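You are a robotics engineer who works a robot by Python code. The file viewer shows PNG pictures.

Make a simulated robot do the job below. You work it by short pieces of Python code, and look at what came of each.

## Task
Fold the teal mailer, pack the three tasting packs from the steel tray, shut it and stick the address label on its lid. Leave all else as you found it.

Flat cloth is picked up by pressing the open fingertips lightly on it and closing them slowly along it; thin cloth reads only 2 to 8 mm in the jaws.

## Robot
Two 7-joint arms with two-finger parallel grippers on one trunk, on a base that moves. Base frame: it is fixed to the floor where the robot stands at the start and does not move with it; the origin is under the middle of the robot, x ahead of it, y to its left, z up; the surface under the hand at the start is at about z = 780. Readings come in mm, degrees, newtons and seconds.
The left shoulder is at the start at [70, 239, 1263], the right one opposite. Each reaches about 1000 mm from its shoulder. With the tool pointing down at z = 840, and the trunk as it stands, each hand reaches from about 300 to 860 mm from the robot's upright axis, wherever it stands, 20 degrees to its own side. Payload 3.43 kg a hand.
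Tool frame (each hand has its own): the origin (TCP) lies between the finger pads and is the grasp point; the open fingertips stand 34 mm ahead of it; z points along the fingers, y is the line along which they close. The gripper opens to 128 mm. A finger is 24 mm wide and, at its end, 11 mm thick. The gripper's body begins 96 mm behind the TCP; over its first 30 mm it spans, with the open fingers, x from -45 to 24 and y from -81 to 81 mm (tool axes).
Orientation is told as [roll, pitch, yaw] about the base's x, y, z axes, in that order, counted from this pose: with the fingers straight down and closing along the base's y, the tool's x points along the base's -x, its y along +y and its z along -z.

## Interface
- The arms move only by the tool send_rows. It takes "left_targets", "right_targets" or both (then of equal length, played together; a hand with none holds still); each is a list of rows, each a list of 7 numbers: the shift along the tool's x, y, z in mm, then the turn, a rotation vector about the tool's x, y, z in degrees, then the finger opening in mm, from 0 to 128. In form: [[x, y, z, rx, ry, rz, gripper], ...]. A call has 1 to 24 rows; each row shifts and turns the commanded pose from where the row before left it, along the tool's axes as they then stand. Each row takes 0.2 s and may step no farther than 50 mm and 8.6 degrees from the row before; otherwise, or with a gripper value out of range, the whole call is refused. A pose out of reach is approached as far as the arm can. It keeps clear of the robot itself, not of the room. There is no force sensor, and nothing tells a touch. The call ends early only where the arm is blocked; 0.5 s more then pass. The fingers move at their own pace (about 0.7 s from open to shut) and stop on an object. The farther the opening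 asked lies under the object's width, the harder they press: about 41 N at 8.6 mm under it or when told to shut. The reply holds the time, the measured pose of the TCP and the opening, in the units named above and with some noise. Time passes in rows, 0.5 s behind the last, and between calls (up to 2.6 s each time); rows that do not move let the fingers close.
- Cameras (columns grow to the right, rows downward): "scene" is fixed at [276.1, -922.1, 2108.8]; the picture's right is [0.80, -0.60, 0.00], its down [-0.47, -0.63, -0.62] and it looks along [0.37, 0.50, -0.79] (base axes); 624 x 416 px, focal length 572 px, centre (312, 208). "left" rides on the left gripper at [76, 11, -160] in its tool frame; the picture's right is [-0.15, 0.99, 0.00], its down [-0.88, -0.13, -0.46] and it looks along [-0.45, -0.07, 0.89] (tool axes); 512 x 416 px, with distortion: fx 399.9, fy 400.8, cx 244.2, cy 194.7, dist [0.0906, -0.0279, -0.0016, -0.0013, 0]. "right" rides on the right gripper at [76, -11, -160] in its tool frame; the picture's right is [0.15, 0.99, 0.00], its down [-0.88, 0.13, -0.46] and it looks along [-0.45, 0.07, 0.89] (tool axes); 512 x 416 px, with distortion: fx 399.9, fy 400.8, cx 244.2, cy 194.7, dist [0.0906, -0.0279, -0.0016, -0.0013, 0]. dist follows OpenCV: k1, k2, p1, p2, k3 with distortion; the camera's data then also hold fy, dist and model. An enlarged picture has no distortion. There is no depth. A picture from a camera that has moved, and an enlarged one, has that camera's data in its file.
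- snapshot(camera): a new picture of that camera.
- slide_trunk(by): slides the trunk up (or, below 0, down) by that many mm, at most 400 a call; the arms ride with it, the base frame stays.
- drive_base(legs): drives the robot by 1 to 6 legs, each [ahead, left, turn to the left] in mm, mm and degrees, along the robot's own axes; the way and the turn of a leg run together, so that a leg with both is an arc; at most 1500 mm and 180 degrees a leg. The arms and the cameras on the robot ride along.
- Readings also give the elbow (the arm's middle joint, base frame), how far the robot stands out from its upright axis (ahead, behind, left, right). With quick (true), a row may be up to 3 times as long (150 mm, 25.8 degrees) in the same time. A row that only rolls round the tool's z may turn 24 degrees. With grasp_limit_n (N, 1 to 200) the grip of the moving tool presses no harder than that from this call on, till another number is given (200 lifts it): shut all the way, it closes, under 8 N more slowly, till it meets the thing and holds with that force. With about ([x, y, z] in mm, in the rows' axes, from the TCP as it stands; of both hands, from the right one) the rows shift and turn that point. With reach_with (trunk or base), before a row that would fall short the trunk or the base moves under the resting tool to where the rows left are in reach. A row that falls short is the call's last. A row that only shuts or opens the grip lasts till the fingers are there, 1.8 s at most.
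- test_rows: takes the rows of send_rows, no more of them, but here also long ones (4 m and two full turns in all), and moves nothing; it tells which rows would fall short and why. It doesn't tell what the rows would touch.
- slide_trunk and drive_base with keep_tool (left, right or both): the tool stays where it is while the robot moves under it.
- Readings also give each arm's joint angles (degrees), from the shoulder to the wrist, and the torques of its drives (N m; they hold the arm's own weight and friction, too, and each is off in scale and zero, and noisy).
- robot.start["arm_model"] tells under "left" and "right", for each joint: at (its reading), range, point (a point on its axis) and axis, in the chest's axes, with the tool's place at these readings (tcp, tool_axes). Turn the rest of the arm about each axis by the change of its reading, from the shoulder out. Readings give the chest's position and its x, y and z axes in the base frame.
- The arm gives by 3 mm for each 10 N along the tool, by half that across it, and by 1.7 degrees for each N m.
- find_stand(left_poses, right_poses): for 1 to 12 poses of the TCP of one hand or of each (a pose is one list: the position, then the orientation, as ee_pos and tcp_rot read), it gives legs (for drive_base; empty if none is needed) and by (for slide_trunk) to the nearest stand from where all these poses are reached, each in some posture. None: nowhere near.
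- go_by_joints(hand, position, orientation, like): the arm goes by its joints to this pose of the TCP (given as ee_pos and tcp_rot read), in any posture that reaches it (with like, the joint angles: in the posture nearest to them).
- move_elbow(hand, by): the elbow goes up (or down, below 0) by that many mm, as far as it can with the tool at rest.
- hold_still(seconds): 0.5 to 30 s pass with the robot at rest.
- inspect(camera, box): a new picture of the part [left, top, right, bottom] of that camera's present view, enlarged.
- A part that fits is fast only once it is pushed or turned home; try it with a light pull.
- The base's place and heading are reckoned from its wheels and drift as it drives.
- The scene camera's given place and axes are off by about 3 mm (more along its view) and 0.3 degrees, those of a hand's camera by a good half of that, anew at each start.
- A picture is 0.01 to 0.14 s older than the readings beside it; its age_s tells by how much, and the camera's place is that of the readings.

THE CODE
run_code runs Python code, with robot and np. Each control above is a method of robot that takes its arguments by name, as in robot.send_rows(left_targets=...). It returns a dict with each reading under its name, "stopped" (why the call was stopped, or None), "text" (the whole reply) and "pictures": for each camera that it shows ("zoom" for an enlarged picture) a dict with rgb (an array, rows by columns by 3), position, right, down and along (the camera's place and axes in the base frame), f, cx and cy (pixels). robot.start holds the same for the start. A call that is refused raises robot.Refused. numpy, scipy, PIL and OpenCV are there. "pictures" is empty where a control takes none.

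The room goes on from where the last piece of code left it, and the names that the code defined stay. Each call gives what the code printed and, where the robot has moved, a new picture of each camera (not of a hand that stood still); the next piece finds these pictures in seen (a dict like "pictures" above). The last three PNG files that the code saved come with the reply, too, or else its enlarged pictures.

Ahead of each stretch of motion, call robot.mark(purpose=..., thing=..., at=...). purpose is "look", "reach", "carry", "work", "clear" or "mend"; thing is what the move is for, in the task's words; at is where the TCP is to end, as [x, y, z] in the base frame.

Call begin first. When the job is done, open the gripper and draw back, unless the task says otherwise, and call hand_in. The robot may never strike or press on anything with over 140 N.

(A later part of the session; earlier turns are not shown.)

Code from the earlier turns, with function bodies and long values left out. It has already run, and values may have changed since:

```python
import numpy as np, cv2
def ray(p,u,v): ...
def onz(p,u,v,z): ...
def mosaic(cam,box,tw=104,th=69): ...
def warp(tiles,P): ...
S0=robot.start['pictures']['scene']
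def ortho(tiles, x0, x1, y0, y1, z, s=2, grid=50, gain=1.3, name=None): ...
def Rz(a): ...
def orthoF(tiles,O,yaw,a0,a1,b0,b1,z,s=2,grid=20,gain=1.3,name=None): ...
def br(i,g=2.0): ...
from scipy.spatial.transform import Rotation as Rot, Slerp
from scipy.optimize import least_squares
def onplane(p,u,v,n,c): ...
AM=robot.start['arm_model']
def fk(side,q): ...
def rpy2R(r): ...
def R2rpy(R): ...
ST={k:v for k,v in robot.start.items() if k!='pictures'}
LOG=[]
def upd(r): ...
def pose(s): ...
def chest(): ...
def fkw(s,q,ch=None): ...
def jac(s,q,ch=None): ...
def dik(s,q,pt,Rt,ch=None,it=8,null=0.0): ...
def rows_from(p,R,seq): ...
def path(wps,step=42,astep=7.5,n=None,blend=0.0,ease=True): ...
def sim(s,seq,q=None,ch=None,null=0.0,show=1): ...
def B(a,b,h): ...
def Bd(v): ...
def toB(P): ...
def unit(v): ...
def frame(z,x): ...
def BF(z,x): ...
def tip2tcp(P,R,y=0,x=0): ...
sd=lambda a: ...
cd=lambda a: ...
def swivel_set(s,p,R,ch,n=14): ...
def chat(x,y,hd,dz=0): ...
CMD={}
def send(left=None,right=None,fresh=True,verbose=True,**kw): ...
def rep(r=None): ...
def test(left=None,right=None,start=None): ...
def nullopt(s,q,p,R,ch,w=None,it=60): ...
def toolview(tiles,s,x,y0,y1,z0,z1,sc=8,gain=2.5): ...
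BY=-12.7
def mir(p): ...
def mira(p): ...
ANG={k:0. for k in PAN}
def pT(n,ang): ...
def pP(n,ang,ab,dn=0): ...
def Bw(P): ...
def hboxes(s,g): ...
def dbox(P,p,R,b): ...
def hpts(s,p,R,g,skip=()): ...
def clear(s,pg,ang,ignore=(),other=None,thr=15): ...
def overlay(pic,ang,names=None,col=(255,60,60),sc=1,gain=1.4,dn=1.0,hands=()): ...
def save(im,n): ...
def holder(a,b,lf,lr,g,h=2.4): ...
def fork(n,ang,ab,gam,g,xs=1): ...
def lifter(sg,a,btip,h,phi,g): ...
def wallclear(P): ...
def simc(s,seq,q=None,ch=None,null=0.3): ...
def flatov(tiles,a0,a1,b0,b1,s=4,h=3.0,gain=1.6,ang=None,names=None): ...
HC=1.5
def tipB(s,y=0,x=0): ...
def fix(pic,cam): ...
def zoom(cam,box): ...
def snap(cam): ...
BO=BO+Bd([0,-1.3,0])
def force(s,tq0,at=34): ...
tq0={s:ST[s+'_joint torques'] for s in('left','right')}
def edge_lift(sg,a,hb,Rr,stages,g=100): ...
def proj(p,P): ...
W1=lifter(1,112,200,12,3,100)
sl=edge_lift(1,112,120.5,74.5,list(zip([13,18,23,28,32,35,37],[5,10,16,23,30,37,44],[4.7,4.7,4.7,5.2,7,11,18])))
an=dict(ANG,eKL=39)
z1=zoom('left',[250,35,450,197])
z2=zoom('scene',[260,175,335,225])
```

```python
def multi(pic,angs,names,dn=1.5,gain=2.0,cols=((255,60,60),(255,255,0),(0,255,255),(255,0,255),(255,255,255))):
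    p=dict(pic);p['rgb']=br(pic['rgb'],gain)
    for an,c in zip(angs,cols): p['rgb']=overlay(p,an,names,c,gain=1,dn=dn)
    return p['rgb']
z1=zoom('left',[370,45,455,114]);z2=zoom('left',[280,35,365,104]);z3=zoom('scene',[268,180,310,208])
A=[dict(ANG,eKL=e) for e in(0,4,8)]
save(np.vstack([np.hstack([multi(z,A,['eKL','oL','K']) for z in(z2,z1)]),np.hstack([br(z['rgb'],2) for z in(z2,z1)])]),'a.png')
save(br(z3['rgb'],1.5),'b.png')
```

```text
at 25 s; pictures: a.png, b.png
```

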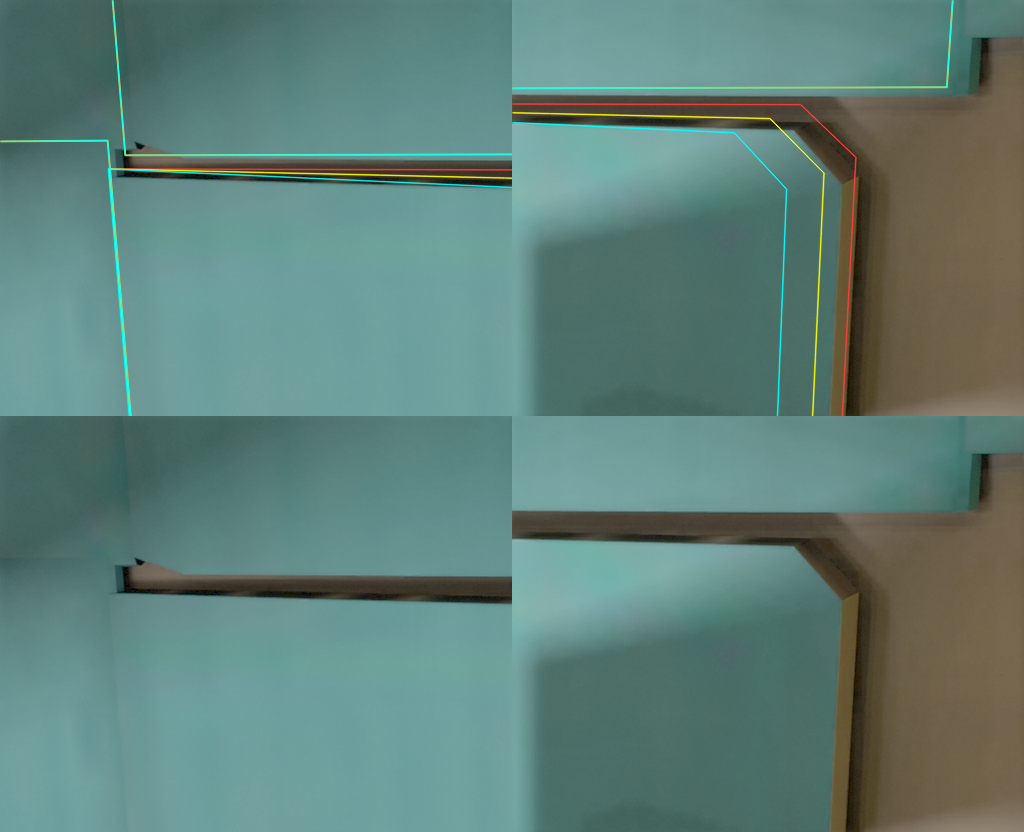

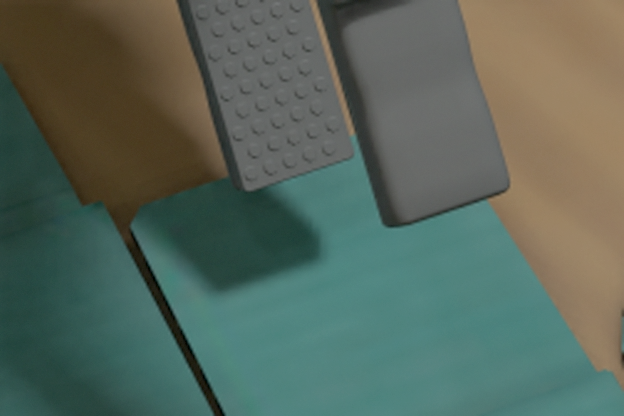

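```python
def corner_lift(sg,a,hb,Rr,stages,g=100):
    out=[]
    for th,phi,s,ov in stages:
        b=hb+(Rr-ov)*cd(th)+1.5*sd(th)-s*sd(phi);h=1.5+(Rr-ov)*sd(th)-1.5*cd(th)-s*cd(phi)
        out.append(lifter(sg,a,sg*b,h,phi,g))
    return out
CST=[(4,5,3.7,-2),(4,5,3.7,2),(4.3,5,3.7,4.5),(8,5,3.7,4.5),(14,9,3.7,4.5),(20,16,3.7,4.5),(25,23,4,4.5),(30,30,6,4),(34,37,12,2),(37,44,20,0),(40,50,30,0)]
W1=lifter(1,112,203,20,8,100)
sl=path([(*pose('left'),100),W1],n=6)+[lifter(1,112,201,7,5,100),lifter(1,112,199,2,5,100)]+corner_lift(1,112,120.5,74.5,CST)
print(test(sl))
robot.mark(purpose='mend',thing='teal mailer: lift the back-left ear',at=[float(v) for v in sl[-1][0]])
r=send(sl)
print('W',tipB('left',50.4).round(1),'dF',force('right',tq0['right']))
an=dict(ANG,eKL=40)
z1=zoom('left',[250,35,450,197]);z2=zoom('scene',[260,175,335,225])
save(np.hstack([overlay(z1,an,gain=2.2,dn=1.5,hands=['left']),br(z2['rgb'],1.5)]),'a.png')
```

```text
every row is in reach
t 29.6 stopped None
["left joints allow a turn about the tool's z of: [170.0, -170.0]"]
left [869.2 -28.4 868.6] B [111.3 149.5  88.6] rpy [-50.2, -0.2, -12.6] g 101.1 err [-0.7  0.  -0.5] 0.3deg 
   q [47.5, 31.1, -38.1, 61.6, 97.0, -91.4, 1.9] el [570.0, 199.1, 1030.6] tq [25.31, 6.35, 6.74, 6.06, 0.8, -0.61, 0.05]
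right [ 693.2 -204.7  816. ] B [-21.6 -61.2  36. ] rpy [0.0, -36.6, -12.5] g 70.1 err [-1.6 -0.5  4.1] 0.6deg 
   q [79.8, -2.6, -124.8, 112.0, 40.8, -91.3, 141.6] el [689.4, -440.2, 1173.9] tq [16.77, -3.52, 4.77, 0.46, 0.21, 1.5, 0.01]
base [204.6, -243.4, -0.1] chest [209.0, -239.0, 1264.3]
W [111.5 155.6  28.1] dF [-1.1 -1.3  5.9]
at 30 s; pictures: scene, left, a.png
```

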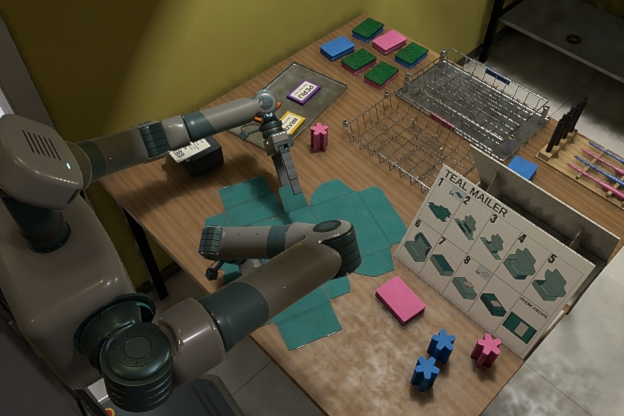

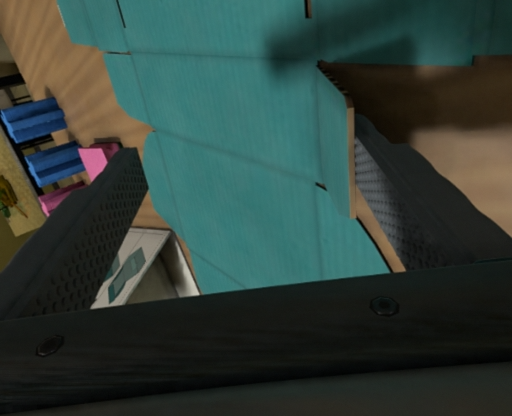

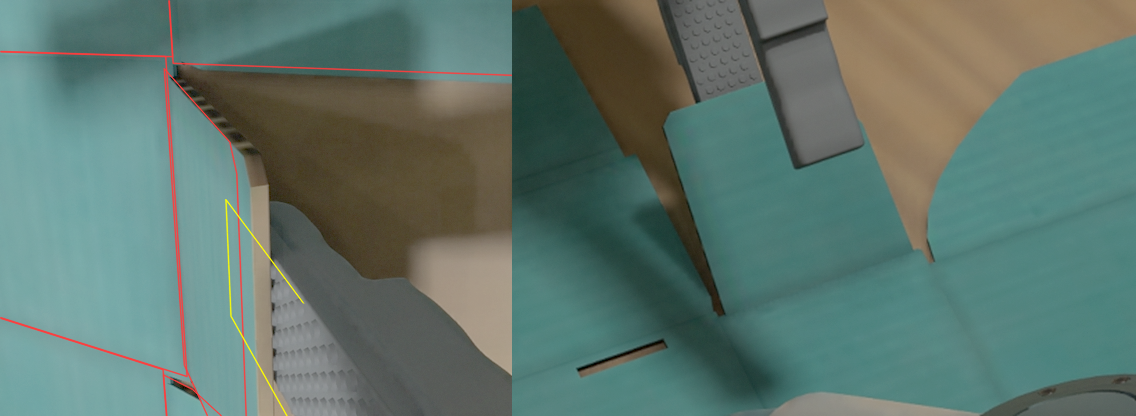

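```python
def tri(*obs):
    A=np.zeros((3,3));b=np.zeros(3)
    for p,u,v in obs:
        o,d=ray(p,u,v);M=np.eye(3)-np.outer(d,d);A+=M;b+=M@o
    P=np.linalg.solve(A,b)
    return P,[round(float(np.linalg.norm(np.cross(P-ray(p,u,v)[0],ray(p,u,v)[1]))),1) for p,u,v in obs]
z=zoom('left',[60,200,220,330]);save(overlay(z,ANG,gain=1.8),'a.png')
Ls=snap('left')
P,e=tri((S0,394,256),(Ls,168,230));print(P,toB(P),e)
def wallfork(n,wall,K,a,r,gmax,g,sg=1,e0=40,gam0=0,ear=None):
    e=np.degrees(np.arctan(np.tan(np.radians(e0))*cd(min(K,90)))) if ear is None else ear
    s=sd(min(K,90));gm=np.degrees(np.arcsin(sd(gmax)*s))
    an=dict(ANG);an[wall]=K;an[n]=e
    sa=1 if wall=='K' else -1
    return fork(n,an,(a,sg*(120.5+r)),(sa*sd(gm),sg*cd(gm)),g,-sg),an
seq=[]
for K in [0,15,30,45,60,75,90,105,118]:
    W,an=wallfork('eKL','K',K,122,26,42,8);seq.append(W)
    print(K,toB(W[0]).round(),clear('left',W,an,('eKL',),CMD['right']),'H',clear('right',CMD['right'],an,('base',),thr=40))
```

```text
[ 983.7078717  -354.69903448  784.50133093] [ 294.78393707 -143.63787605    4.50133093] [3.0, 3.0]
0 [122. 166.  40.] {'table': 6.7, 'other': ('f-', 178)} H {'oR': ('f-', 15.8), 'table': -2.7}
15 [117. 167.  50.] {'other': ('f-', 176)} H {'oR': ('f-', 15.8), 'table': -2.7}
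30 [109. 167.  58.] {'other': ('f-', 174)} H {'oR': ('f-', 15.8), 'table': -2.7}
45 [101. 169.  63.] {'other': ('f-', 174)} H {'oR': ('f-', 15.8), 'table': -2.7}
60 [ 93. 170.  66.] {'other': ('f-', 172)} H {'oR': ('f-', 15.8), 'table': -2.7}
75 [ 85. 171.  67.] {'other': ('f-', 169)} H {'oR': ('f-', 15.8), 'table': -2.7}
90 [ 79. 172.  67.] {'other': ('f-', 168)} H {'oR': ('f-', 15.8), 'table': -2.7}
105 [ 62. 172.  65.] {'other': ('f-', 162)} H {'oR': ('f-', 15.8), 'table': -2.7}
118 [ 49. 172.  59.] {'other': ('f-', 158)} H {'oR': ('f-', 15.8), 'table': -2.7}
at 30 s; pictures: a.png
```

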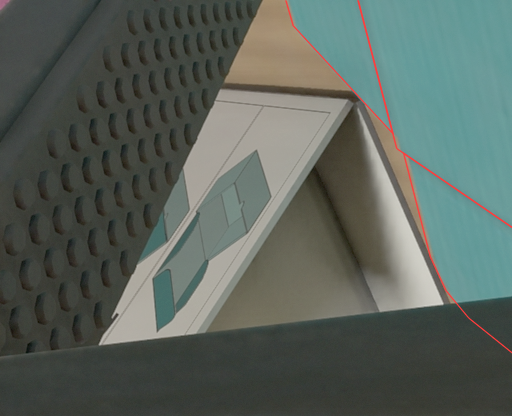

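```python
def lag_grip(seq,g0,k=1):
    gs=[g0]*k+[s[2] for s in seq];seq=list(seq)+[seq[-1]]*k
    return [(s[0],s[1],g) for s,g in zip(seq,gs)]
def fork_in(sg,a0,a1,hb,th,r0,r1,g0,g1,n=6):
    out=[]
    for t in np.linspace(0,1,n+1)[1:]:
        g=g0+(g1-g0)*t;u=t**2.5;r=r0+(r1-r0)*u;off=1.5+1.5*u
        out.append(lifter(sg,a0+(a1-a0)*t,sg*(hb+r*cd(th)+off*sd(th)),1.5+r*sd(th)-off*cd(th),90-th,g))
    return out
sl=lag_grip(fork_in(1,112,122,120.5,40,44.5,28,100,6),100)
sl+=[wallfork('eKL','K',K,122,26,42,6)[0] for K in [2,7,14,21,28,35,42,49,55,60]]
print(test(sl))
robot.mark(purpose='work',thing='teal mailer: fold the back wall up',at=[float(v) for v in sl[-1][0]])
r=send(sl,fresh=False)
an=wallfork('eKL','K',60,122,26,42,6)[1]
print('dF',force('right',tq0['right']))
z2=zoom('scene',[230,120,410,240])
save(np.hstack([overlay(snap('left'),an,gain=1.8,dn=1.5,hands=['left']),br(z2['rgb'],1.5)]),'a.png')
save(overlay(snap('right'),an,sc=1.5),'b.png')
```

```text
every row is in reach
t 34.1 stopped None
["left joints allow a turn about the tool's z of: [110.0, -230.0]"]
left [856.2  -2.9 844.1] B [ 93.1 171.5  64.1] rpy [-35.5, -36.5, -52.0] g 11.2 err [ 0.5  1.5 -1.8] 2.0deg 
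   q [44.9, 33.0, -37.3, 61.9, 96.2, -91.0, -52.3] el [557.4, 212.5, 1020.5] tq [25.67, 5.48, 6.7, 7.7, 2.17, -2.21, -0.65]
right [ 694.3 -205.5  818.4] B [-20.3 -61.7  38.4] rpy [0.8, -36.6, -13.1] g 69.8 err [-0.4 -1.   6.5] 0.9deg 
   q [80.0, -2.2, -124.7, 112.6, 40.3, -91.4, 142.2] el [690.8, -442.1, 1172.1] tq [15.7, -3.32, 4.23, 0.68, 0.33, 1.96, -0.19]
base [204.6, -243.3, -0.1] chest [209.4, -239.6, 1263.2]
dF [-0.8 -1.8  8.3]
at 34 s; pictures: scene, left, a.png, b.png
```

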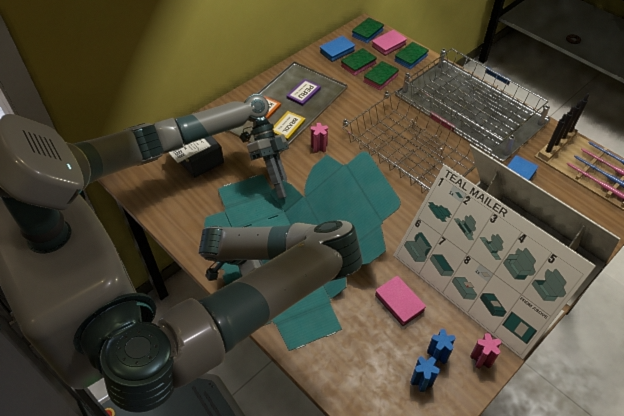

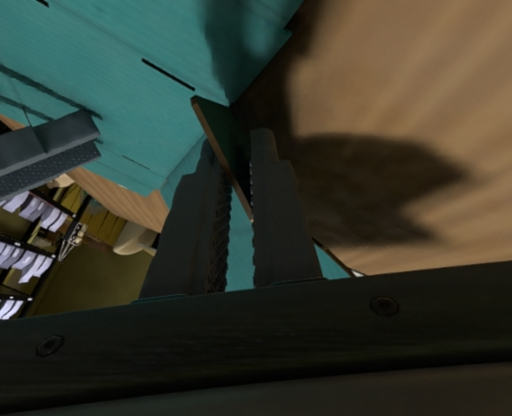

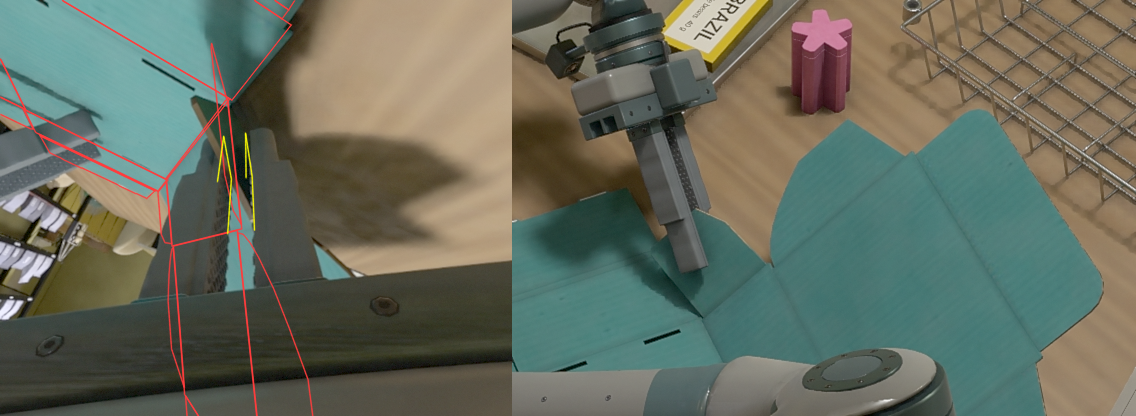

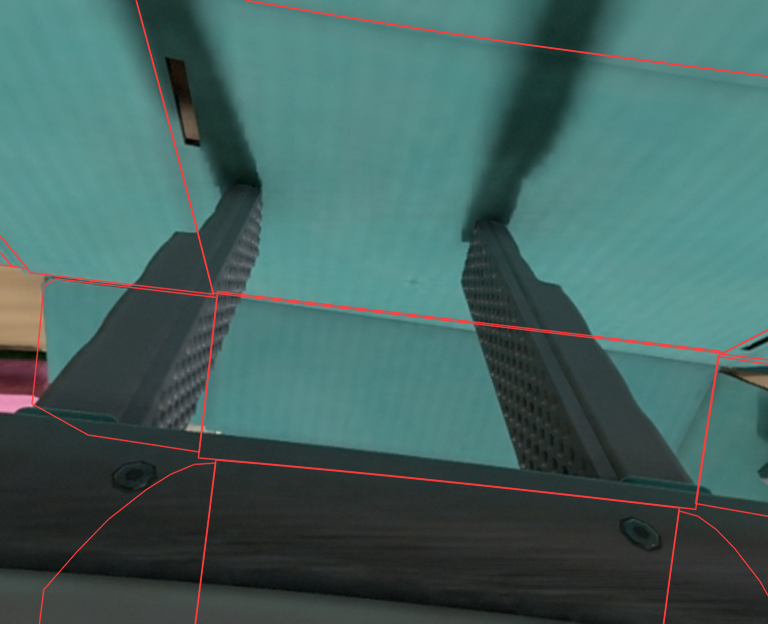

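```python
SCC=np.array([6.8,-1.2,0])
_fix=fix
def fix(pic,cam):
    if cam=='scene' and not pic.get('fixed'):
        pic=dict(pic);pic['position']=np.array(pic['position'])+SCC;pic['fixed']=True;return pic
    return _fix(pic,cam)
def fit(obs,ang0,free,pose6=(),show=True):
    """obs: (pic,u,v,panel,(a,b),dn). pose6: subset of 'a b h ra rb rz' for the floor"""
    def build(x):
        an=dict(ang0);an.update(zip(free,x));d=dict(zip(pose6,x[len(free):]))
        R=Rot.from_euler('xyz',[d.get(k,0) for k in('ra','rb','rz')],degrees=True).as_matrix();t=np.array([d.get(k,0) for k in('a','b','h')])
        return an,R,t
    def res(x):
        an,R,t=build(x);out=[]
        for pic,u,v,n,ab,dn in obs:
            P=Bw(R@pP(n,an,ab,dn)+t);o,d=ray(pic,u,v);out+=list(np.cross(P-o,d))
        return np.r_[out,0.02*x[len(free):]]
    s=least_squares(res,np.r_[[ang0[k] for k in free],np.zeros(len(pose6))])
    e=np.linalg.norm(s.fun[:3*len(obs)].reshape(-1,3),axis=1)
    if show: print({k:round(float(v),1) for k,v in zip(list(free)+list(pose6),s.x)},'res',e.round(1))
    return build(s.x)
zs=zoom('scene',[230,120,410,240]);Ls=snap('left')
obs=[(zs,405,152,'lid',(311,112.5),1.5),(zs,336,120,'dL',(279,181),1.5),(zs,290,161,'dL',(223,181),1.5),(zs,258,263,'K',(157.3,120.5),1.5),(zs,188,314,'eKL',(82,120.5),1.5),(zs,138,256,'eKL',(82,190.5),1.5),(zs,529,360,'lid',(311,-112.5),1.5),(zs,468,110,'tuck',(382,87),1.5),
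(Ls,194,97,'eKL',(82,190.5),0),(Ls,229,106,'eKL',(82,120.5),0),(Ls,252,219,'eKL',(139,195),0),(Ls,143,60,'base',(25.5,116.3),1.5),(Ls,194,89,'base',(58,116.3),1.5),(Ls,292,32,'oL',(80.7,203),0),(Ls,160,190,'base',(79.3,-122),1.5),(zs,132,349,'base',(25.5,116.3),1.5),(zs,168,333,'base',(58,116.3),1.5)]
an,R_,t_=fit(obs,dict(ANG,K=40,eKL=40),['K','eKL','lid','dL','tuck','oL'],['a','b','h','ra','rb','rz'])
save(br(zoom('left',[130,40,330,240])['rgb'],2.2),'a.png')
for l in LOG[-7:]: print(l['left_joint angles'],l['left_joint torques'])
```

```text
{'K': 30.3, 'eKL': 35.7, 'lid': -2.7, 'dL': 3.4, 'tuck': 20.8, 'oL': -0.6, 'a': -1.4, 'b': -1.6, 'h': -0.3, 'ra': -1.2, 'rb': -5.9, 'rz': -1.0} res [1.3 1.7 3.1 1.4 5.  1.6 4.9 0.2 1.2 3.2 1.  2.2 1.5 0.2 5.4 2.2 0.8]
[53.7, 29.8, -59.2, 79.8, 60.5, -92.4, 28.3] [23.72, 3.05, 8.2, 3.16, 0.11, -0.6, 0.07]
[48.9, 32.9, -41.0, 68.8, 90.2, -90.6, 8.8] [24.5, 6.38, 7.59, 4.41, 0.34, -0.55, -0.09]
[53.9, 29.2, -60.1, 80.4, 59.5, -92.7, 29.3] [23.13, 0.26, 7.39, 5.12, 0.99, -0.49, 0.17]
[54.4, 29.4, -59.8, 81.3, 60.0, -93.8, 29.8] [25.06, 0.57, 9.42, 5.56, 1.06, -0.27, 0.06]
[48.8, 32.1, -40.2, 65.7, 92.6, -91.2, 6.3] [24.38, 7.31, 7.43, 5.22, 0.58, -0.66, 0.06]
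[47.5, 31.1, -38.1, 61.6, 97.0, -91.4, 1.9] [25.31, 6.35, 6.74, 6.06, 0.8, -0.61, 0.05]
[44.9, 33.0, -37.3, 61.9, 96.2, -91.0, -52.3] [25.67, 5.48, 6.7, 7.7, 2.17, -2.21, -0.65]
at 34 s; pictures: a.png
```

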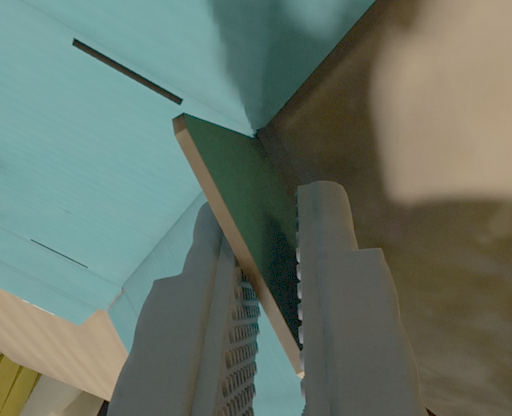

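```python
def axes_pts(s,q):
    m=AM[s];T=np.eye(4);A=[];Pn=[];Ts=[]
    for i in range(7):
        ax=unit(m['axis'][i]);p=np.array(m['point'][i])
        A.append(T[:3,:3]@ax);Pn.append(T[:3,:3]@p+T[:3,3])
        R=Rot.from_rotvec(ax*np.radians(q[i]-m['at'][i])).as_matrix();M=np.eye(4);M[:3,:3]=R;M[:3,3]=p-R@p;T=T@M;Ts.append(T)
    return np.array(A),np.array(Pn),Ts
def greg(s,q):
    A,Pn,Ts=axes_pts(s,q);p,R,_=fk(s,q)
    pts=[(Pn[3],3),(Pn[5],5),(p+R@[0,0,-120],7),(p+R@[76,0,-170],7)]
    Y=np.zeros((7,4))
    for k,(P,n) in enumerate(pts):
        for i in range(n): Y[i,k]=A[i]@np.cross((P-Pn[i])/1000,[0,0,9.81])
    return Y
free={'left':[dict(robot.start)]+[LOG[i] for i in range(len(LOG)) if LOG[i]['time_s'] in [l['time_s'] for l in LOG if l['time_s']<15.5 or 19<l['time_s']<20 or 25<l['time_s']<26]],'right':[dict(robot.start)]+[l for l in LOG if l['time_s']<14]}
GP={}
def fitg(s):
    Y=np.vstack([np.c_[greg(s,l[s+'_joint angles']),np.eye(7)] for l in free[s]]);t=np.concatenate([l[s+'_joint torques'] for l in free[s]])
    w=np.tile([1,1,1.5,2,5,6,8],len(free[s]))
    Rg=np.c_[np.zeros((7,4)),np.diag([1,1,1.5,2,5,6,8])*0.7]
    x=np.linalg.lstsq(np.vstack([Y*w[:,None],Rg]),np.r_[t*w,np.zeros(7)],rcond=None)[0];GP[s]=x
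    print(s,x.round(2),'rms',np.sqrt(((Y@x-t).reshape(-1,7)**2).mean(0)).round(2))
fitg('left');fitg('right')
def wrench(s,l=None,at=(0,0,20),pure=False):
    l=l or ST;q=l[s+'_joint angles'];A,Pn,_=axes_pts(s,q);p,R,_=fk(s,q);c=p+R@np.array(at,float)
    d=np.array(l[s+'_joint torques'])-np.c_[greg(s,q),np.eye(7)]@GP[s]
    J=np.array([np.r_[np.cross(A[i],(c-Pn[i])/1000),A[i]] for i in range(7)])
    w=np.array([1,1,1.5,2,5,6,8.])
    reg=np.c_[np.zeros((3,3)),np.eye(3)*(100 if pure else 0.5)]
    W=np.linalg.lstsq(np.vstack([J*w[:,None],reg]),np.r_[d*w,0,0,0],rcond=None)[0]
    C=Rz(BY).T@np.array(l['chest axes']).T
    return (C@W[:3]).round(1),(C@W[3:]).round(2)   # force and moment that the hand exerts, box axes
for l in LOG[-8:]: print(l['time_s'],wrench('left',l),wrench('right',l,(12,0,34)))
F,M=wrench('left');p,R=pose('left');c=toB(p+R@[0,0,20]);print(c,'moment about crease',M+np.cross((c-[79,0,1.5])/1000,F))
```

```text
left [ 3.6   1.5   0.77  0.15 -0.35  0.6   0.33 -0.27 -0.19 -0.6  -0.01] rms [0.41 0.45 0.25 0.23 0.08 0.07 0.06]
right [ 3.69  1.53  1.08 -0.02  0.14 -1.03 -0.42 -0.39 -0.02 -0.16  0.02] rms [0.19 0.19 0.15 0.1  0.05 0.03 0.03]
15.1 (array([ 0.6, -0.2, -0.8]), array([0.1 , 0.14, 0.03])) (array([  1. ,   2.6, -11. ]), array([-0.1 ,  0.1 , -0.08]))
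15.9 (array([ 3.8, -0.9, -2.9]), array([-0.05,  1.  ,  0.03])) (array([  0.9,   4.8, -18.2]), array([-0.32, -0.44, -0.26]))
19.3 (array([ 3. ,  0.5, -1.5]), array([-0.25,  0.43, -0.57])) (array([  1.9,   4.4, -17.1]), array([-0.23,  0.  , -0.12]))
21.8 (array([-0.4, -5.9, -1.7]), array([0.42, 0.28, 0.17])) (array([  1.9,   3.1, -16. ]), array([0.21, 0.23, 0.11]))
23.4 (array([-0.2, -4.5,  2. ]), array([-0.07,  0.17,  0.07])) (array([  2.3,   5.4, -17.6]), array([-0.34,  0.04, -0.21]))
25.3 (array([-2.3, -0.7,  0.3]), array([ 0.08, -0.39,  0.35])) (array([  2. ,   5.3, -17.9]), array([-0.52, -0.11, -0.27]))
29.6 (array([-1. , -2.5,  1.2]), array([ 0.41, -0.19,  0.19])) (array([  1.2,   5.5, -17.8]), array([-0.55, -0.25, -0.31]))
34.1 (array([-2.2, -3.4,  4.8]), array([-0.17,  0.13, -1.2 ])) (array([  1.5,   5.2, -19.9]), array([-0.42, -0.08,  0.02]))
[ 93.19250976 156.40033679  51.0113531 ] moment about crease [ 0.74906022 -0.04704902 -0.90417379]
at 34 s; pictures: none, as the robot has not moved
```

```python
Hc=(CMD['right'][0]+[0,0,-3],CMD['right'][1],70)
Wc=CMD['left']
sl=[Wc,Wc,(Wc[0],Wc[1],2.5),(Wc[0],Wc[1],0),(Wc[0],Wc[1],0)]
robot.mark(purpose='work',thing='teal mailer: fold the back wall up',at=[float(v) for v in Wc[0]])
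r=send(sl,path([CMD['right'],Hc],n=2),fresh=False)
print(wrench('left'),wrench('right',at=(12,0,34)))
an=wallfork('eKL','K',60,122,26,42,6)[1]
z2=zoom('scene',[230,120,410,240])
save(np.hstack([overlay(snap('left'),an,gain=1.8,dn=1.5,hands=['left']),overlay(z2,an)]),'a.png')
```

```text
t 35.1 stopped None
["left joints allow a turn about the tool's z of: [110.0, -230.0]", "right joints allow a turn about the tool's z of: [120.0, -330.0]"]
left [856.2  -2.1 842.3] B [ 92.9 172.3  62.3] rpy [-35.4, -36.5, -52.4] g 2.4 err [ 0.4  2.3 -3.6] 1.7deg 
   q [45.0, 32.9, -37.3, 61.6, 96.3, -91.3, -52.7] el [555.7, 214.0, 1018.1] tq [27.06, 5.04, 7.64, 8.06, 2.28, -1.99, -0.57]
right [ 695.3 -204.9  818.5] B [-19.5 -60.9  38.5] rpy [1.3, -37.2, -13.7] g 69.4 err [ 0.5 -0.2  9.6] 1.6deg 
   q [79.8, -2.2, -124.8, 112.5, 39.7, -91.8, 142.6] el [694.0, -439.2, 1171.3] tq [10.7, -4.87, 3.0, 1.49, 0.92, 3.74, -0.38]
base [204.7, -243.4, -0.1] chest [209.1, -240.0, 1263.2]
(array([-0.6, -3.4,  6.6]), array([ 0.04,  0.29, -1.26])) (array([ -1. ,   7.7, -28.9]), array([-0.55, -0.3 ,  0.17]))
at 35 s; pictures: scene, left, a.png
```

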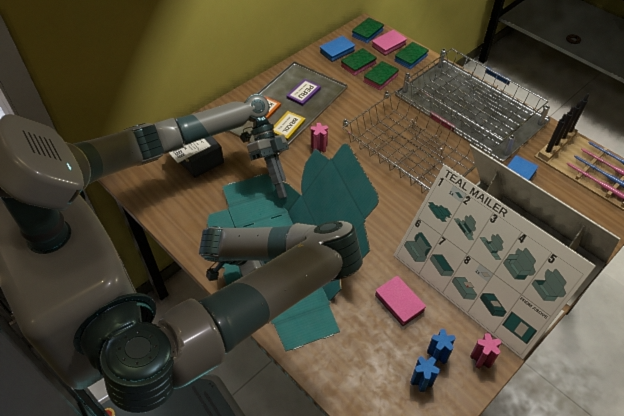

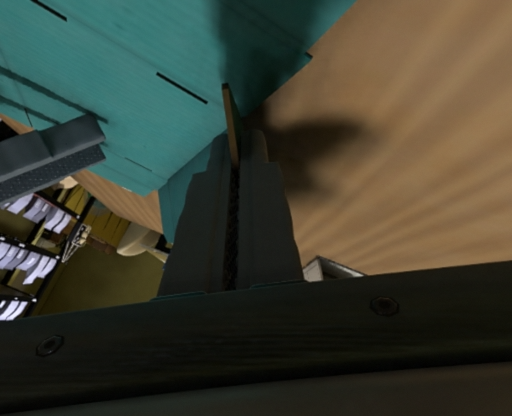

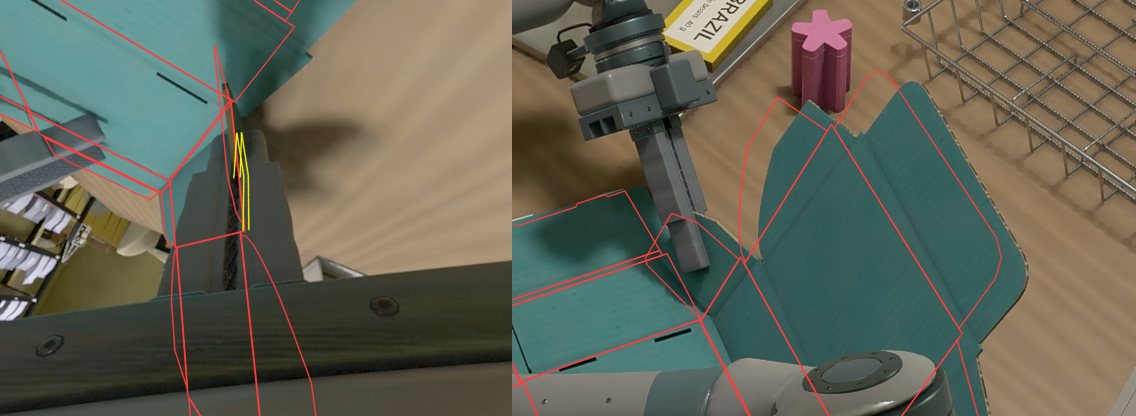

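```python
def gridpic(pic,sc=1,gain=1.8,step=50):
    im=br(pic['rgb'],gain)
    if sc!=1: im=cv2.resize(im,None,fx=sc,fy=sc,interpolation=cv2.INTER_CUBIC)
    return np.ascontiguousarray(im)
za=zoom('scene',[195,150,345,250]);zb=zoom('scene',[255,260,390,355]);zc=zoom('scene',[280,135,400,215]);zl=zoom('left',[130,20,350,199]);zr=snap('right')
save(np.vstack([np.hstack([gridpic(za),gridpic(zb)]),np.hstack([gridpic(zc),np.pad(gridpic(zl,gain=2.2),((0,0),(0,112),(0,0)))])]),'a.png')
save(gridpic(zr,2),'b.png')
```

```text
at 35 s; pictures: a.png, b.png
```

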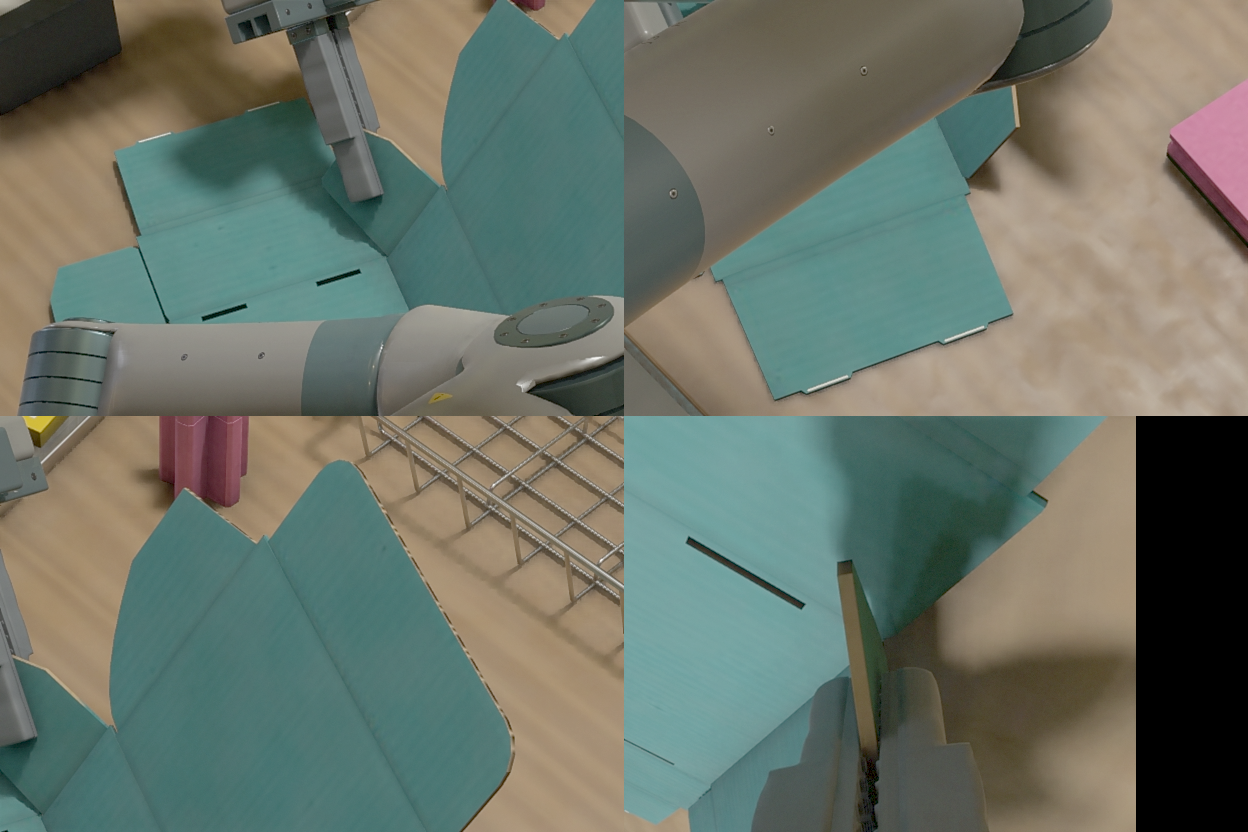

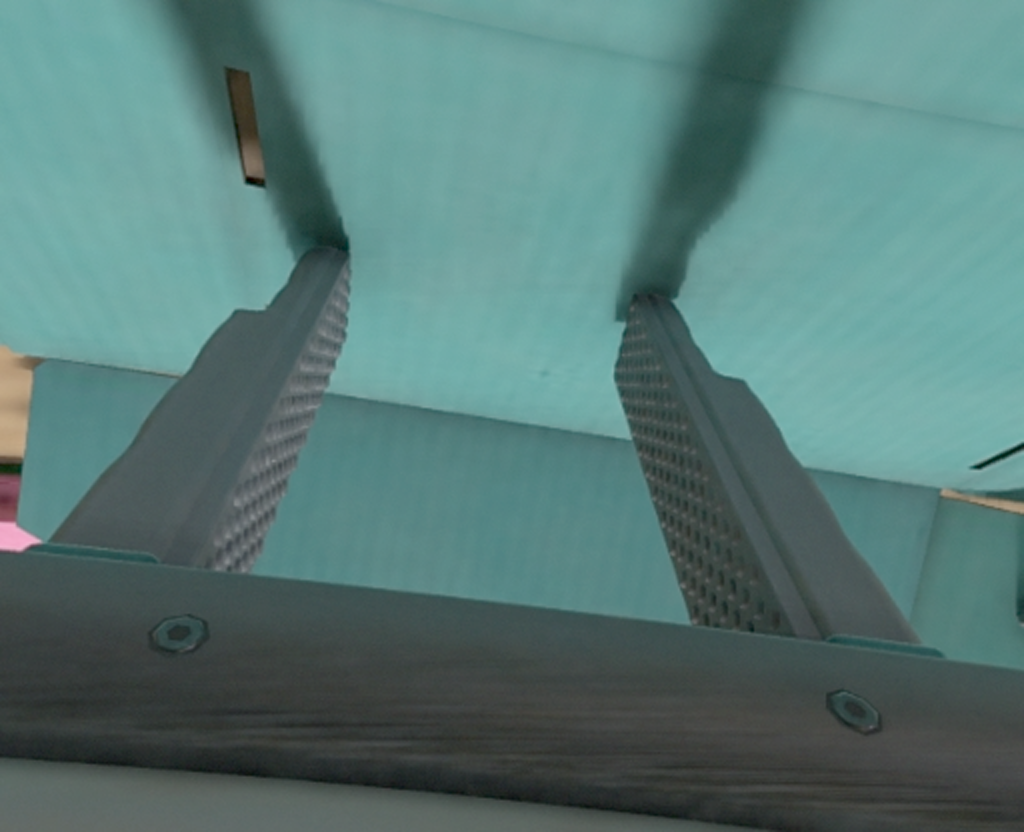

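```python
obs=[(za,202,318,'base',(-58,116.3),1.5),(za,246,306,'base',(-25.5,116.3),1.5),(za,317,283,'base',(25.5,116.3),1.5),(za,360,271,'base',(58,116.3),1.5),
(za,116,151,'iL',(-73.3,284.5),1.5),(za,386,256,'eKL',(82,120.5),1.5),(za,444,186,'K',(157.3,120.5),1.5),(za,323,183,'eKL',(82,190.5),1.5),(za,390,140,'eKL',(151,170),1.5),
(zb,776-624,398,'iR',(-73.3,-284.5),1.5),(zb,1013-624,313,'iR',(73.3,-284.5),1.5),(zb,969-624,193,'oR',(80.7,-203),1.5),
(zc,185,489-416,'dL',(279,181),1.5),(zc,132,563-416,'dL',(223,181),1.5),(zc,264,537-416,'lid',(311,112.5),1.5),
(zl,687-624,539-416,'base',(25.5,116.3),1.5),(zl,803-624,606-416,'base',(58,116.3),1.5),(zl,1047-624,502-416,'oL',(80.7,203),1.5),(zl,845-624,561-416,'eKL',(82,190.5),0),
(zr,237/2,68/2,'base',(-58,-116.8),1.5),(zr,255/2,186/2,'base',(-25.5,-116.8),1.5),(zr,973/2,468/2,'base',(58,116.3),1.5),(zr,940/2,490/2,'K',(81,120.5),1.5),(zr,47/2,360/2,'eKR',(82,-190.5),1.5)]
an,R_,t_=fit(obs,dict(ANG,K=55,eKL=25),['K','eKL','lid','dL','oL','oR','eKR'],['a','b','h','ra','rb','rz'])
for c in [(79,122),(-79,122),(79,-122),(-79,-122)]: print(c,(R_@[c[0],c[1],0]+t_).round(1))
p,R=pose('left');T=pT('eKL',an);tip=R_.T@(toB(p+R@[0,0,34])-t_);print('tip on ear',(T[:3,:3].T@(tip-T[:3,3])).round(1))
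```

```text
{'K': 55.3, 'eKL': 26.3, 'lid': 2.3, 'dL': -0.2, 'oL': -1.8, 'oR': 2.7, 'eKR': 12.1, 'a': 3.9, 'b': -1.0, 'h': 1.0, 'ra': 1.7, 'rb': -0.1, 'rz': -2.6} res [0.7 1.  0.9 0.9 2.2 0.7 1.7 1.3 1.2 1.6 0.4 1.2 0.2 0.6 0.3 0.4 0.1 0.1
 0.4 0.9 0.8 2.6 1.5 1. ]
(79, 122) [ 88.3 117.3   4.8]
(-79, 122) [-69.5 124.4   4.7]
(79, -122) [  77.3 -126.4   -2.6]
(-79, -122) [ -80.5 -119.2   -2.8]
tip on ear [108.  156.4   1.8]
at 35 s; pictures: none, as the robot has not moved
```

```python
def rebase(R_,t_):
    global BO,BY
    BO=BO+Bd([t_[0],t_[1],0]);BY=BY+Rot.from_matrix(R_).as_euler('xyz',degrees=True)[2]
def grip_off(s,n,an,R_=np.eye(3),t_=np.zeros(3)):
    p,R=pose(s);T=pT(n,an);Re=R_@T[:3,:3];te=R_@T[:3,3]+t_
    return Re.T@(toB(p)-te),Re.T@Rz(BY).T@R
def held(n,an,off,g=0):
    T=pT(n,an);return Bw(T[:3,:3]@off[0]+T[:3,3]),Rz(BY)@T[:3,:3]@off[1],g
off=grip_off('left','eKL',an,R_,t_);print(off[0].round(1),off[1].round(3))
rebase(R_,t_)
# make the grip square on the ear
zz=off[1][:,2].copy();zz[2]=0;zz=unit(zz);yy=np.array([0,0,-1.]);off=(np.array([off[0][0],off[0][1],HC]),np.column_stack([np.cross(yy,zz),yy,zz]))
sl=[]
for K,e in [(56,25),(60,22),(66,18),(72,13),(78,9),(84,4),(90,0),(96,0),(102,0),(108,0),(114,0),(120,0),(126,0)]:
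    an=dict(ANG,K=K,eKL=e);W=held('eKL',an,off);sl.append(W)
    print(K,toB(W[0]).round(1),clear('left',W,an,('eKL',),CMD['right'],thr=30),clear('right',(*pose('right'),70),an,('base','oR'),thr=40))
print(test(sl))
robot.mark(purpose='work',thing='teal mailer: fold the back wall up',at=[float(v) for v in sl[6][0]])
r=send(sl[:7],fresh=False)
print(wrench('left'),wrench('right',at=(12,0,34)))
an=dict(ANG,K=90)
z2=zoom('scene',[200,110,410,250])
save(np.hstack([overlay(snap('left'),an,gain=1.8,dn=1.5,hands=['left']),overlay(z2,an)]),'a.png')
save(overlay(snap('right'),an,sc=1.5),'b.png')
```

```text
[125.  185.9   2. ] [[-0.866  0.041 -0.499]
 [ 0.499 -0.016 -0.867]
 [-0.044 -0.999 -0.007]]
56 [ 81.9 179.8  54.8] {'K': ('f-', 30.0), 'oL': ('f+', 19.6), 'table': 21.0, 'other': ('f-', 178)} {'table': 3.3}
60 [ 80.9 181.1  53.3] {'K': ('f-', 30.0), 'oL': ('f+', 18.8), 'table': 20.1, 'other': ('f-', 178)} {'table': 3.3}
66 [ 79.4 182.7  51.4] {'K': ('f-', 30.0), 'oL': ('f+', 18.1), 'table': 19.2, 'other': ('f-', 178)} {'table': 3.3}
72 [ 79.4 184.2  49.5] {'K': ('f-', 30.0), 'oL': ('f+', 17.9), 'table': 18.5, 'other': ('f-', 178)} {'table': 3.3}
78 [ 78.8 185.1  48.3] {'K': ('f-', 30.0), 'oL': ('f+', 18.0), 'table': 18.5, 'other': ('f-', 178)} {'table': 3.3}
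84 [ 79.5 185.7  47.4] {'K': ('f-', 30.0), 'oL': ('f+', 18.2), 'table': 18.8, 'other': ('f-', 178)} {'table': 3.3}
90 [ 79.3 185.9  47.2] {'K': ('f-', 30.0), 'oL': ('f+', 18.3), 'table': 19.8, 'other': ('f-', 178)} {'table': 3.3}
96 [ 74.5 185.9  46.9] {'K': ('f-', 30.0), 'oL': ('f-', 17.4), 'table': 18.5, 'other': ('f-', 177)} {'table': 3.3}
102 [ 69.8 185.9  46.2] {'K': ('f-', 30.0), 'oL': ('f-', 15.8), 'table': 17.1, 'other': ('f-', 175)} {'table': 3.3}
108 [ 65.2 185.9  44.9] {'K': ('f-', 30.0), 'oL': ('f-', 14.2), 'table': 15.5, 'other': ('f-', 174)} {'table': 3.3}
114 [ 60.7 185.9  43.2] {'K': ('f-', 30.0), 'oL': ('f-', 12.5), 'bL': ('f-', 29.0), 'table': 13.7, 'other': ('f-', 172)} {'table': 3.3}
120 [ 56.5 185.9  41. ] {'K': ('f-', 30.0), 'oL': ('f-', 10.9), 'bL': ('f-r', 26.1), 'iL': ('body', 20.7), 'table': 11.8, 'other': ('f-', 171)} {'lid': ('body', 34.1), 'tuck': ('neck', 37.3), 'dR': ('body', 33.2), 'table': 3.3}
126 [ 52.5 185.9  38.4] {'K': ('f-', 30.0), 'oL': ('f-', 8.9), 'bL': ('f-r', 22.3), 'iL': ('body', 9.6), 'table': 9.8, 'other': ('f-', 170)} {'lid': ('neck', 12.6), 'tuck': ('neck', 13.1), 'dR': ('neck', 12.6), 'table': 3.3}
every row is in reach
t 37.0 stopped None
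["left joints allow a turn about the tool's z of: [60.0, -280.0]"]
left [856.1   6.7 827.3] B [ 78.6 185.6  47.3] rpy [-0.3, -59.3, -105.2] g 2.3 err [-0.7 -0.3  0.1] 0.8deg 
   q [47.0, 27.8, -33.5, 43.6, 99.6, -98.9, -104.7] el [576.9, 179.0, 1021.2] tq [23.93, 8.47, 4.87, 3.67, 0.09, -0.79, -0.2]
right [ 695.9 -203.7  816.5] B [-20.4 -59.6  36.5] rpy [-0.1, -37.2, -12.6] g 69.7 err [0.8 1.1 7.6] 1.2deg 
   q [79.8, -2.7, -124.8, 111.6, 40.5, -91.7, 141.7] el [689.7, -436.4, 1170.3] tq [12.55, -3.77, 3.02, 2.34, 1.64, 2.74, -0.02]
base [204.6, -243.3, -0.1] chest [207.1, -241.2, 1264.0]
(array([ 4.1,  4.5, -5.5]), array([-1.3 ,  0.43, -1.07])) (array([ -2.6,   2.7, -22.6]), array([-0.24, -0.02, -0.09]))
at 37 s; pictures: scene, left, a.png, b.png
```

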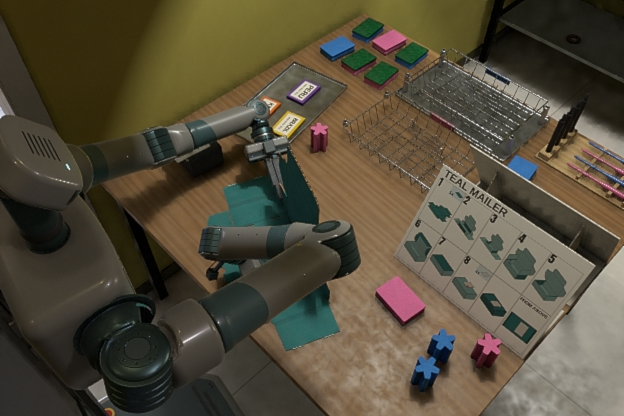

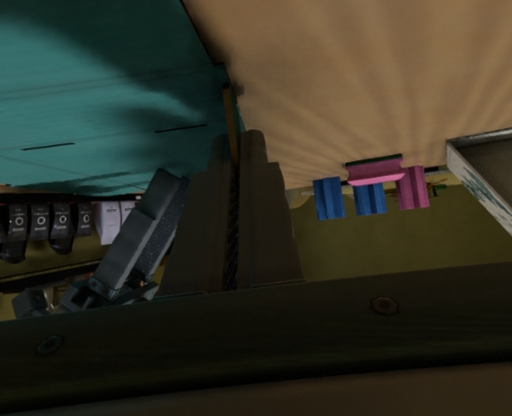

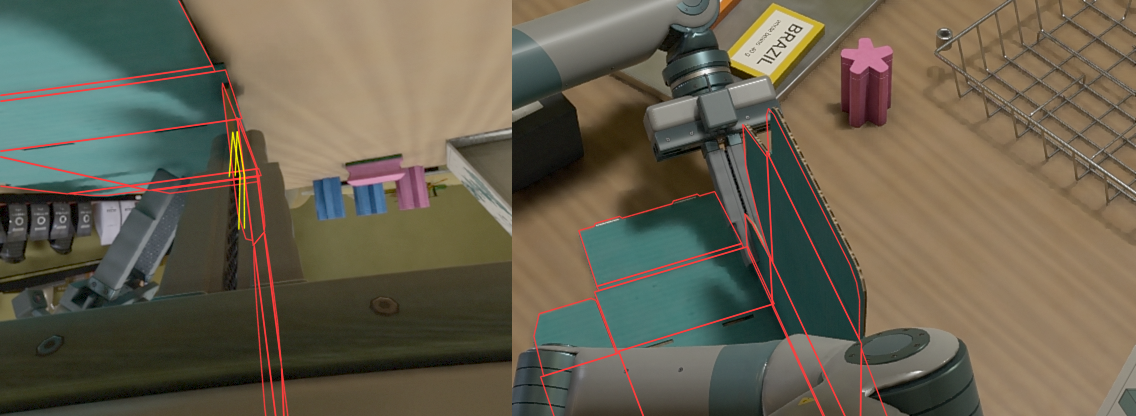

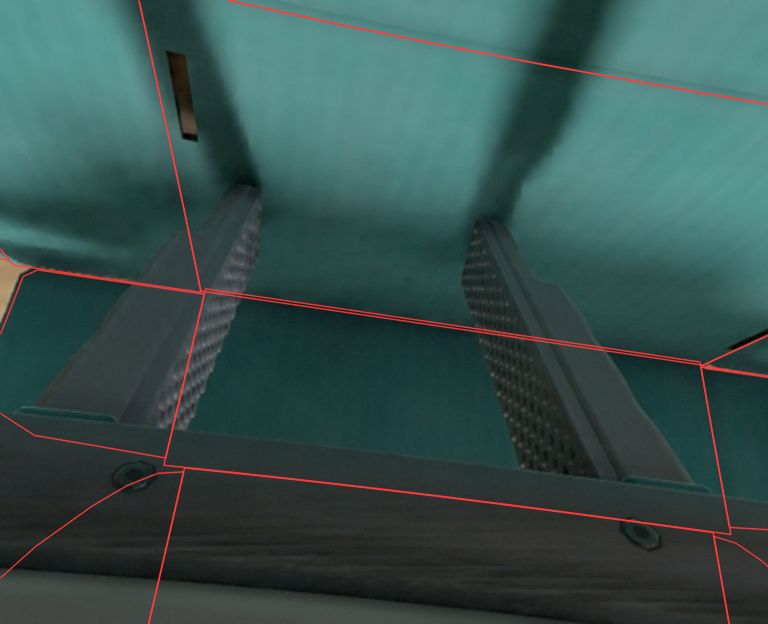

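```python
def Kp(K,g=0,e=0): return held('eKL',dict(ANG,K=K,eKL=e),off,g)
sl=[Kp(K) for K in [95,102,108,113,116,117,117,113,107,101,96,92,90]]+[Kp(90,g) for g in(0,12,24,40)]
robot.mark(purpose='work',thing='teal mailer: crease the back wall past upright',at=[float(v) for v in sl[-1][0]])
r=send(sl,fresh=False)
z2=zoom('scene',[230,120,380,220])
A=[dict(ANG,K=k) for k in(80,90,100)]
save(np.hstack([multi(zoom('left',[130,30,330,192]),A,['K','eKL'],dn=0),multi(z2,A,['lid','tuck','dL'],dn=0,gain=1.4)]),'a.png')
```

```text
t 40.7 stopped None
["left joints allow a turn about the tool's z of: [60.0, -280.0]"]
left [856.1   7.4 825.5] B [ 78.4 186.3  45.5] rpy [0.2, -60.1, -105.3] g 39.6 err [-0.9  0.4 -1.7] 0.2deg 
   q [47.0, 28.0, -33.8, 43.0, 100.5, -98.7, -105.4] el [577.4, 181.5, 1018.4] tq [25.25, 7.38, 5.21, 5.27, 0.62, -0.99, -0.05]
right [ 695.8 -203.6  816.5] B [-20.5 -59.6  36.5] rpy [0.1, -37.1, -12.7] g 69.7 err [0.6 1.2 7.6] 1.1deg 
   q [79.8, -2.7, -124.8, 111.8, 40.6, -91.7, 141.7] el [690.8, -437.9, 1169.5] tq [12.58, -3.44, 3.2, 2.06, 1.36, 2.81, 0.01]
base [204.6, -243.3, -0.1] chest [208.9, -240.8, 1262.8]
at 41 s; pictures: scene, left, a.png
```

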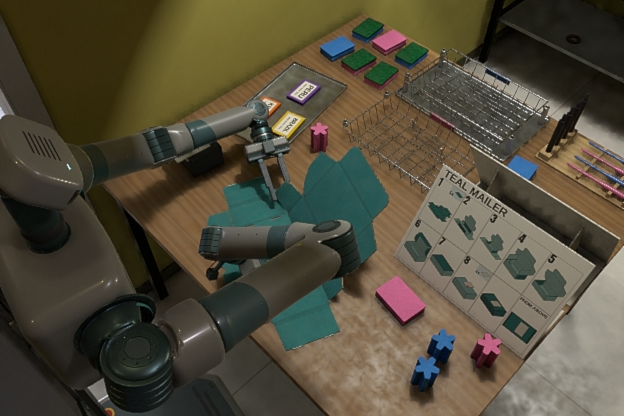

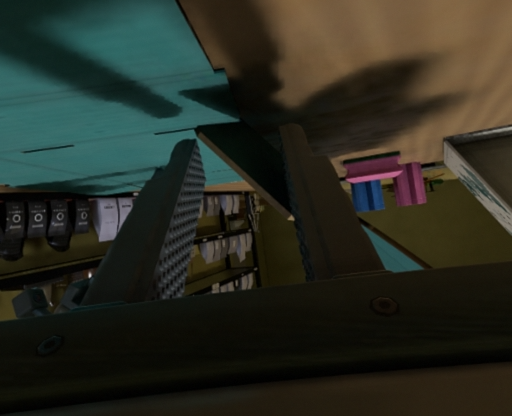

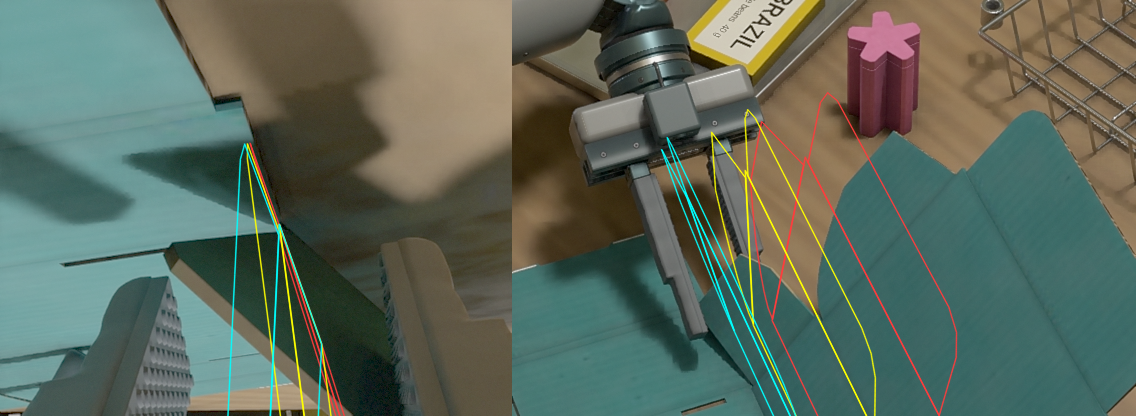

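```python
za=zoom('scene',[245,140,395,240]);zl=zoom('left',[150,50,350,212]);zr=snap('right');zb=zoom('scene',[255,255,390,350])
save(np.vstack([np.hstack([gridpic(za),gridpic(zb)]),np.pad(np.hstack([gridpic(zl,gain=2.4),gridpic(zr)]),((0,0),(0,224),(0,0)))]),'a.png')
print(wrench('left'))
```

```text
(array([ 1.3,  0.4, -0.7]), array([-0.29,  0.22, -0.44]))
at 41 s; pictures: a.png
```

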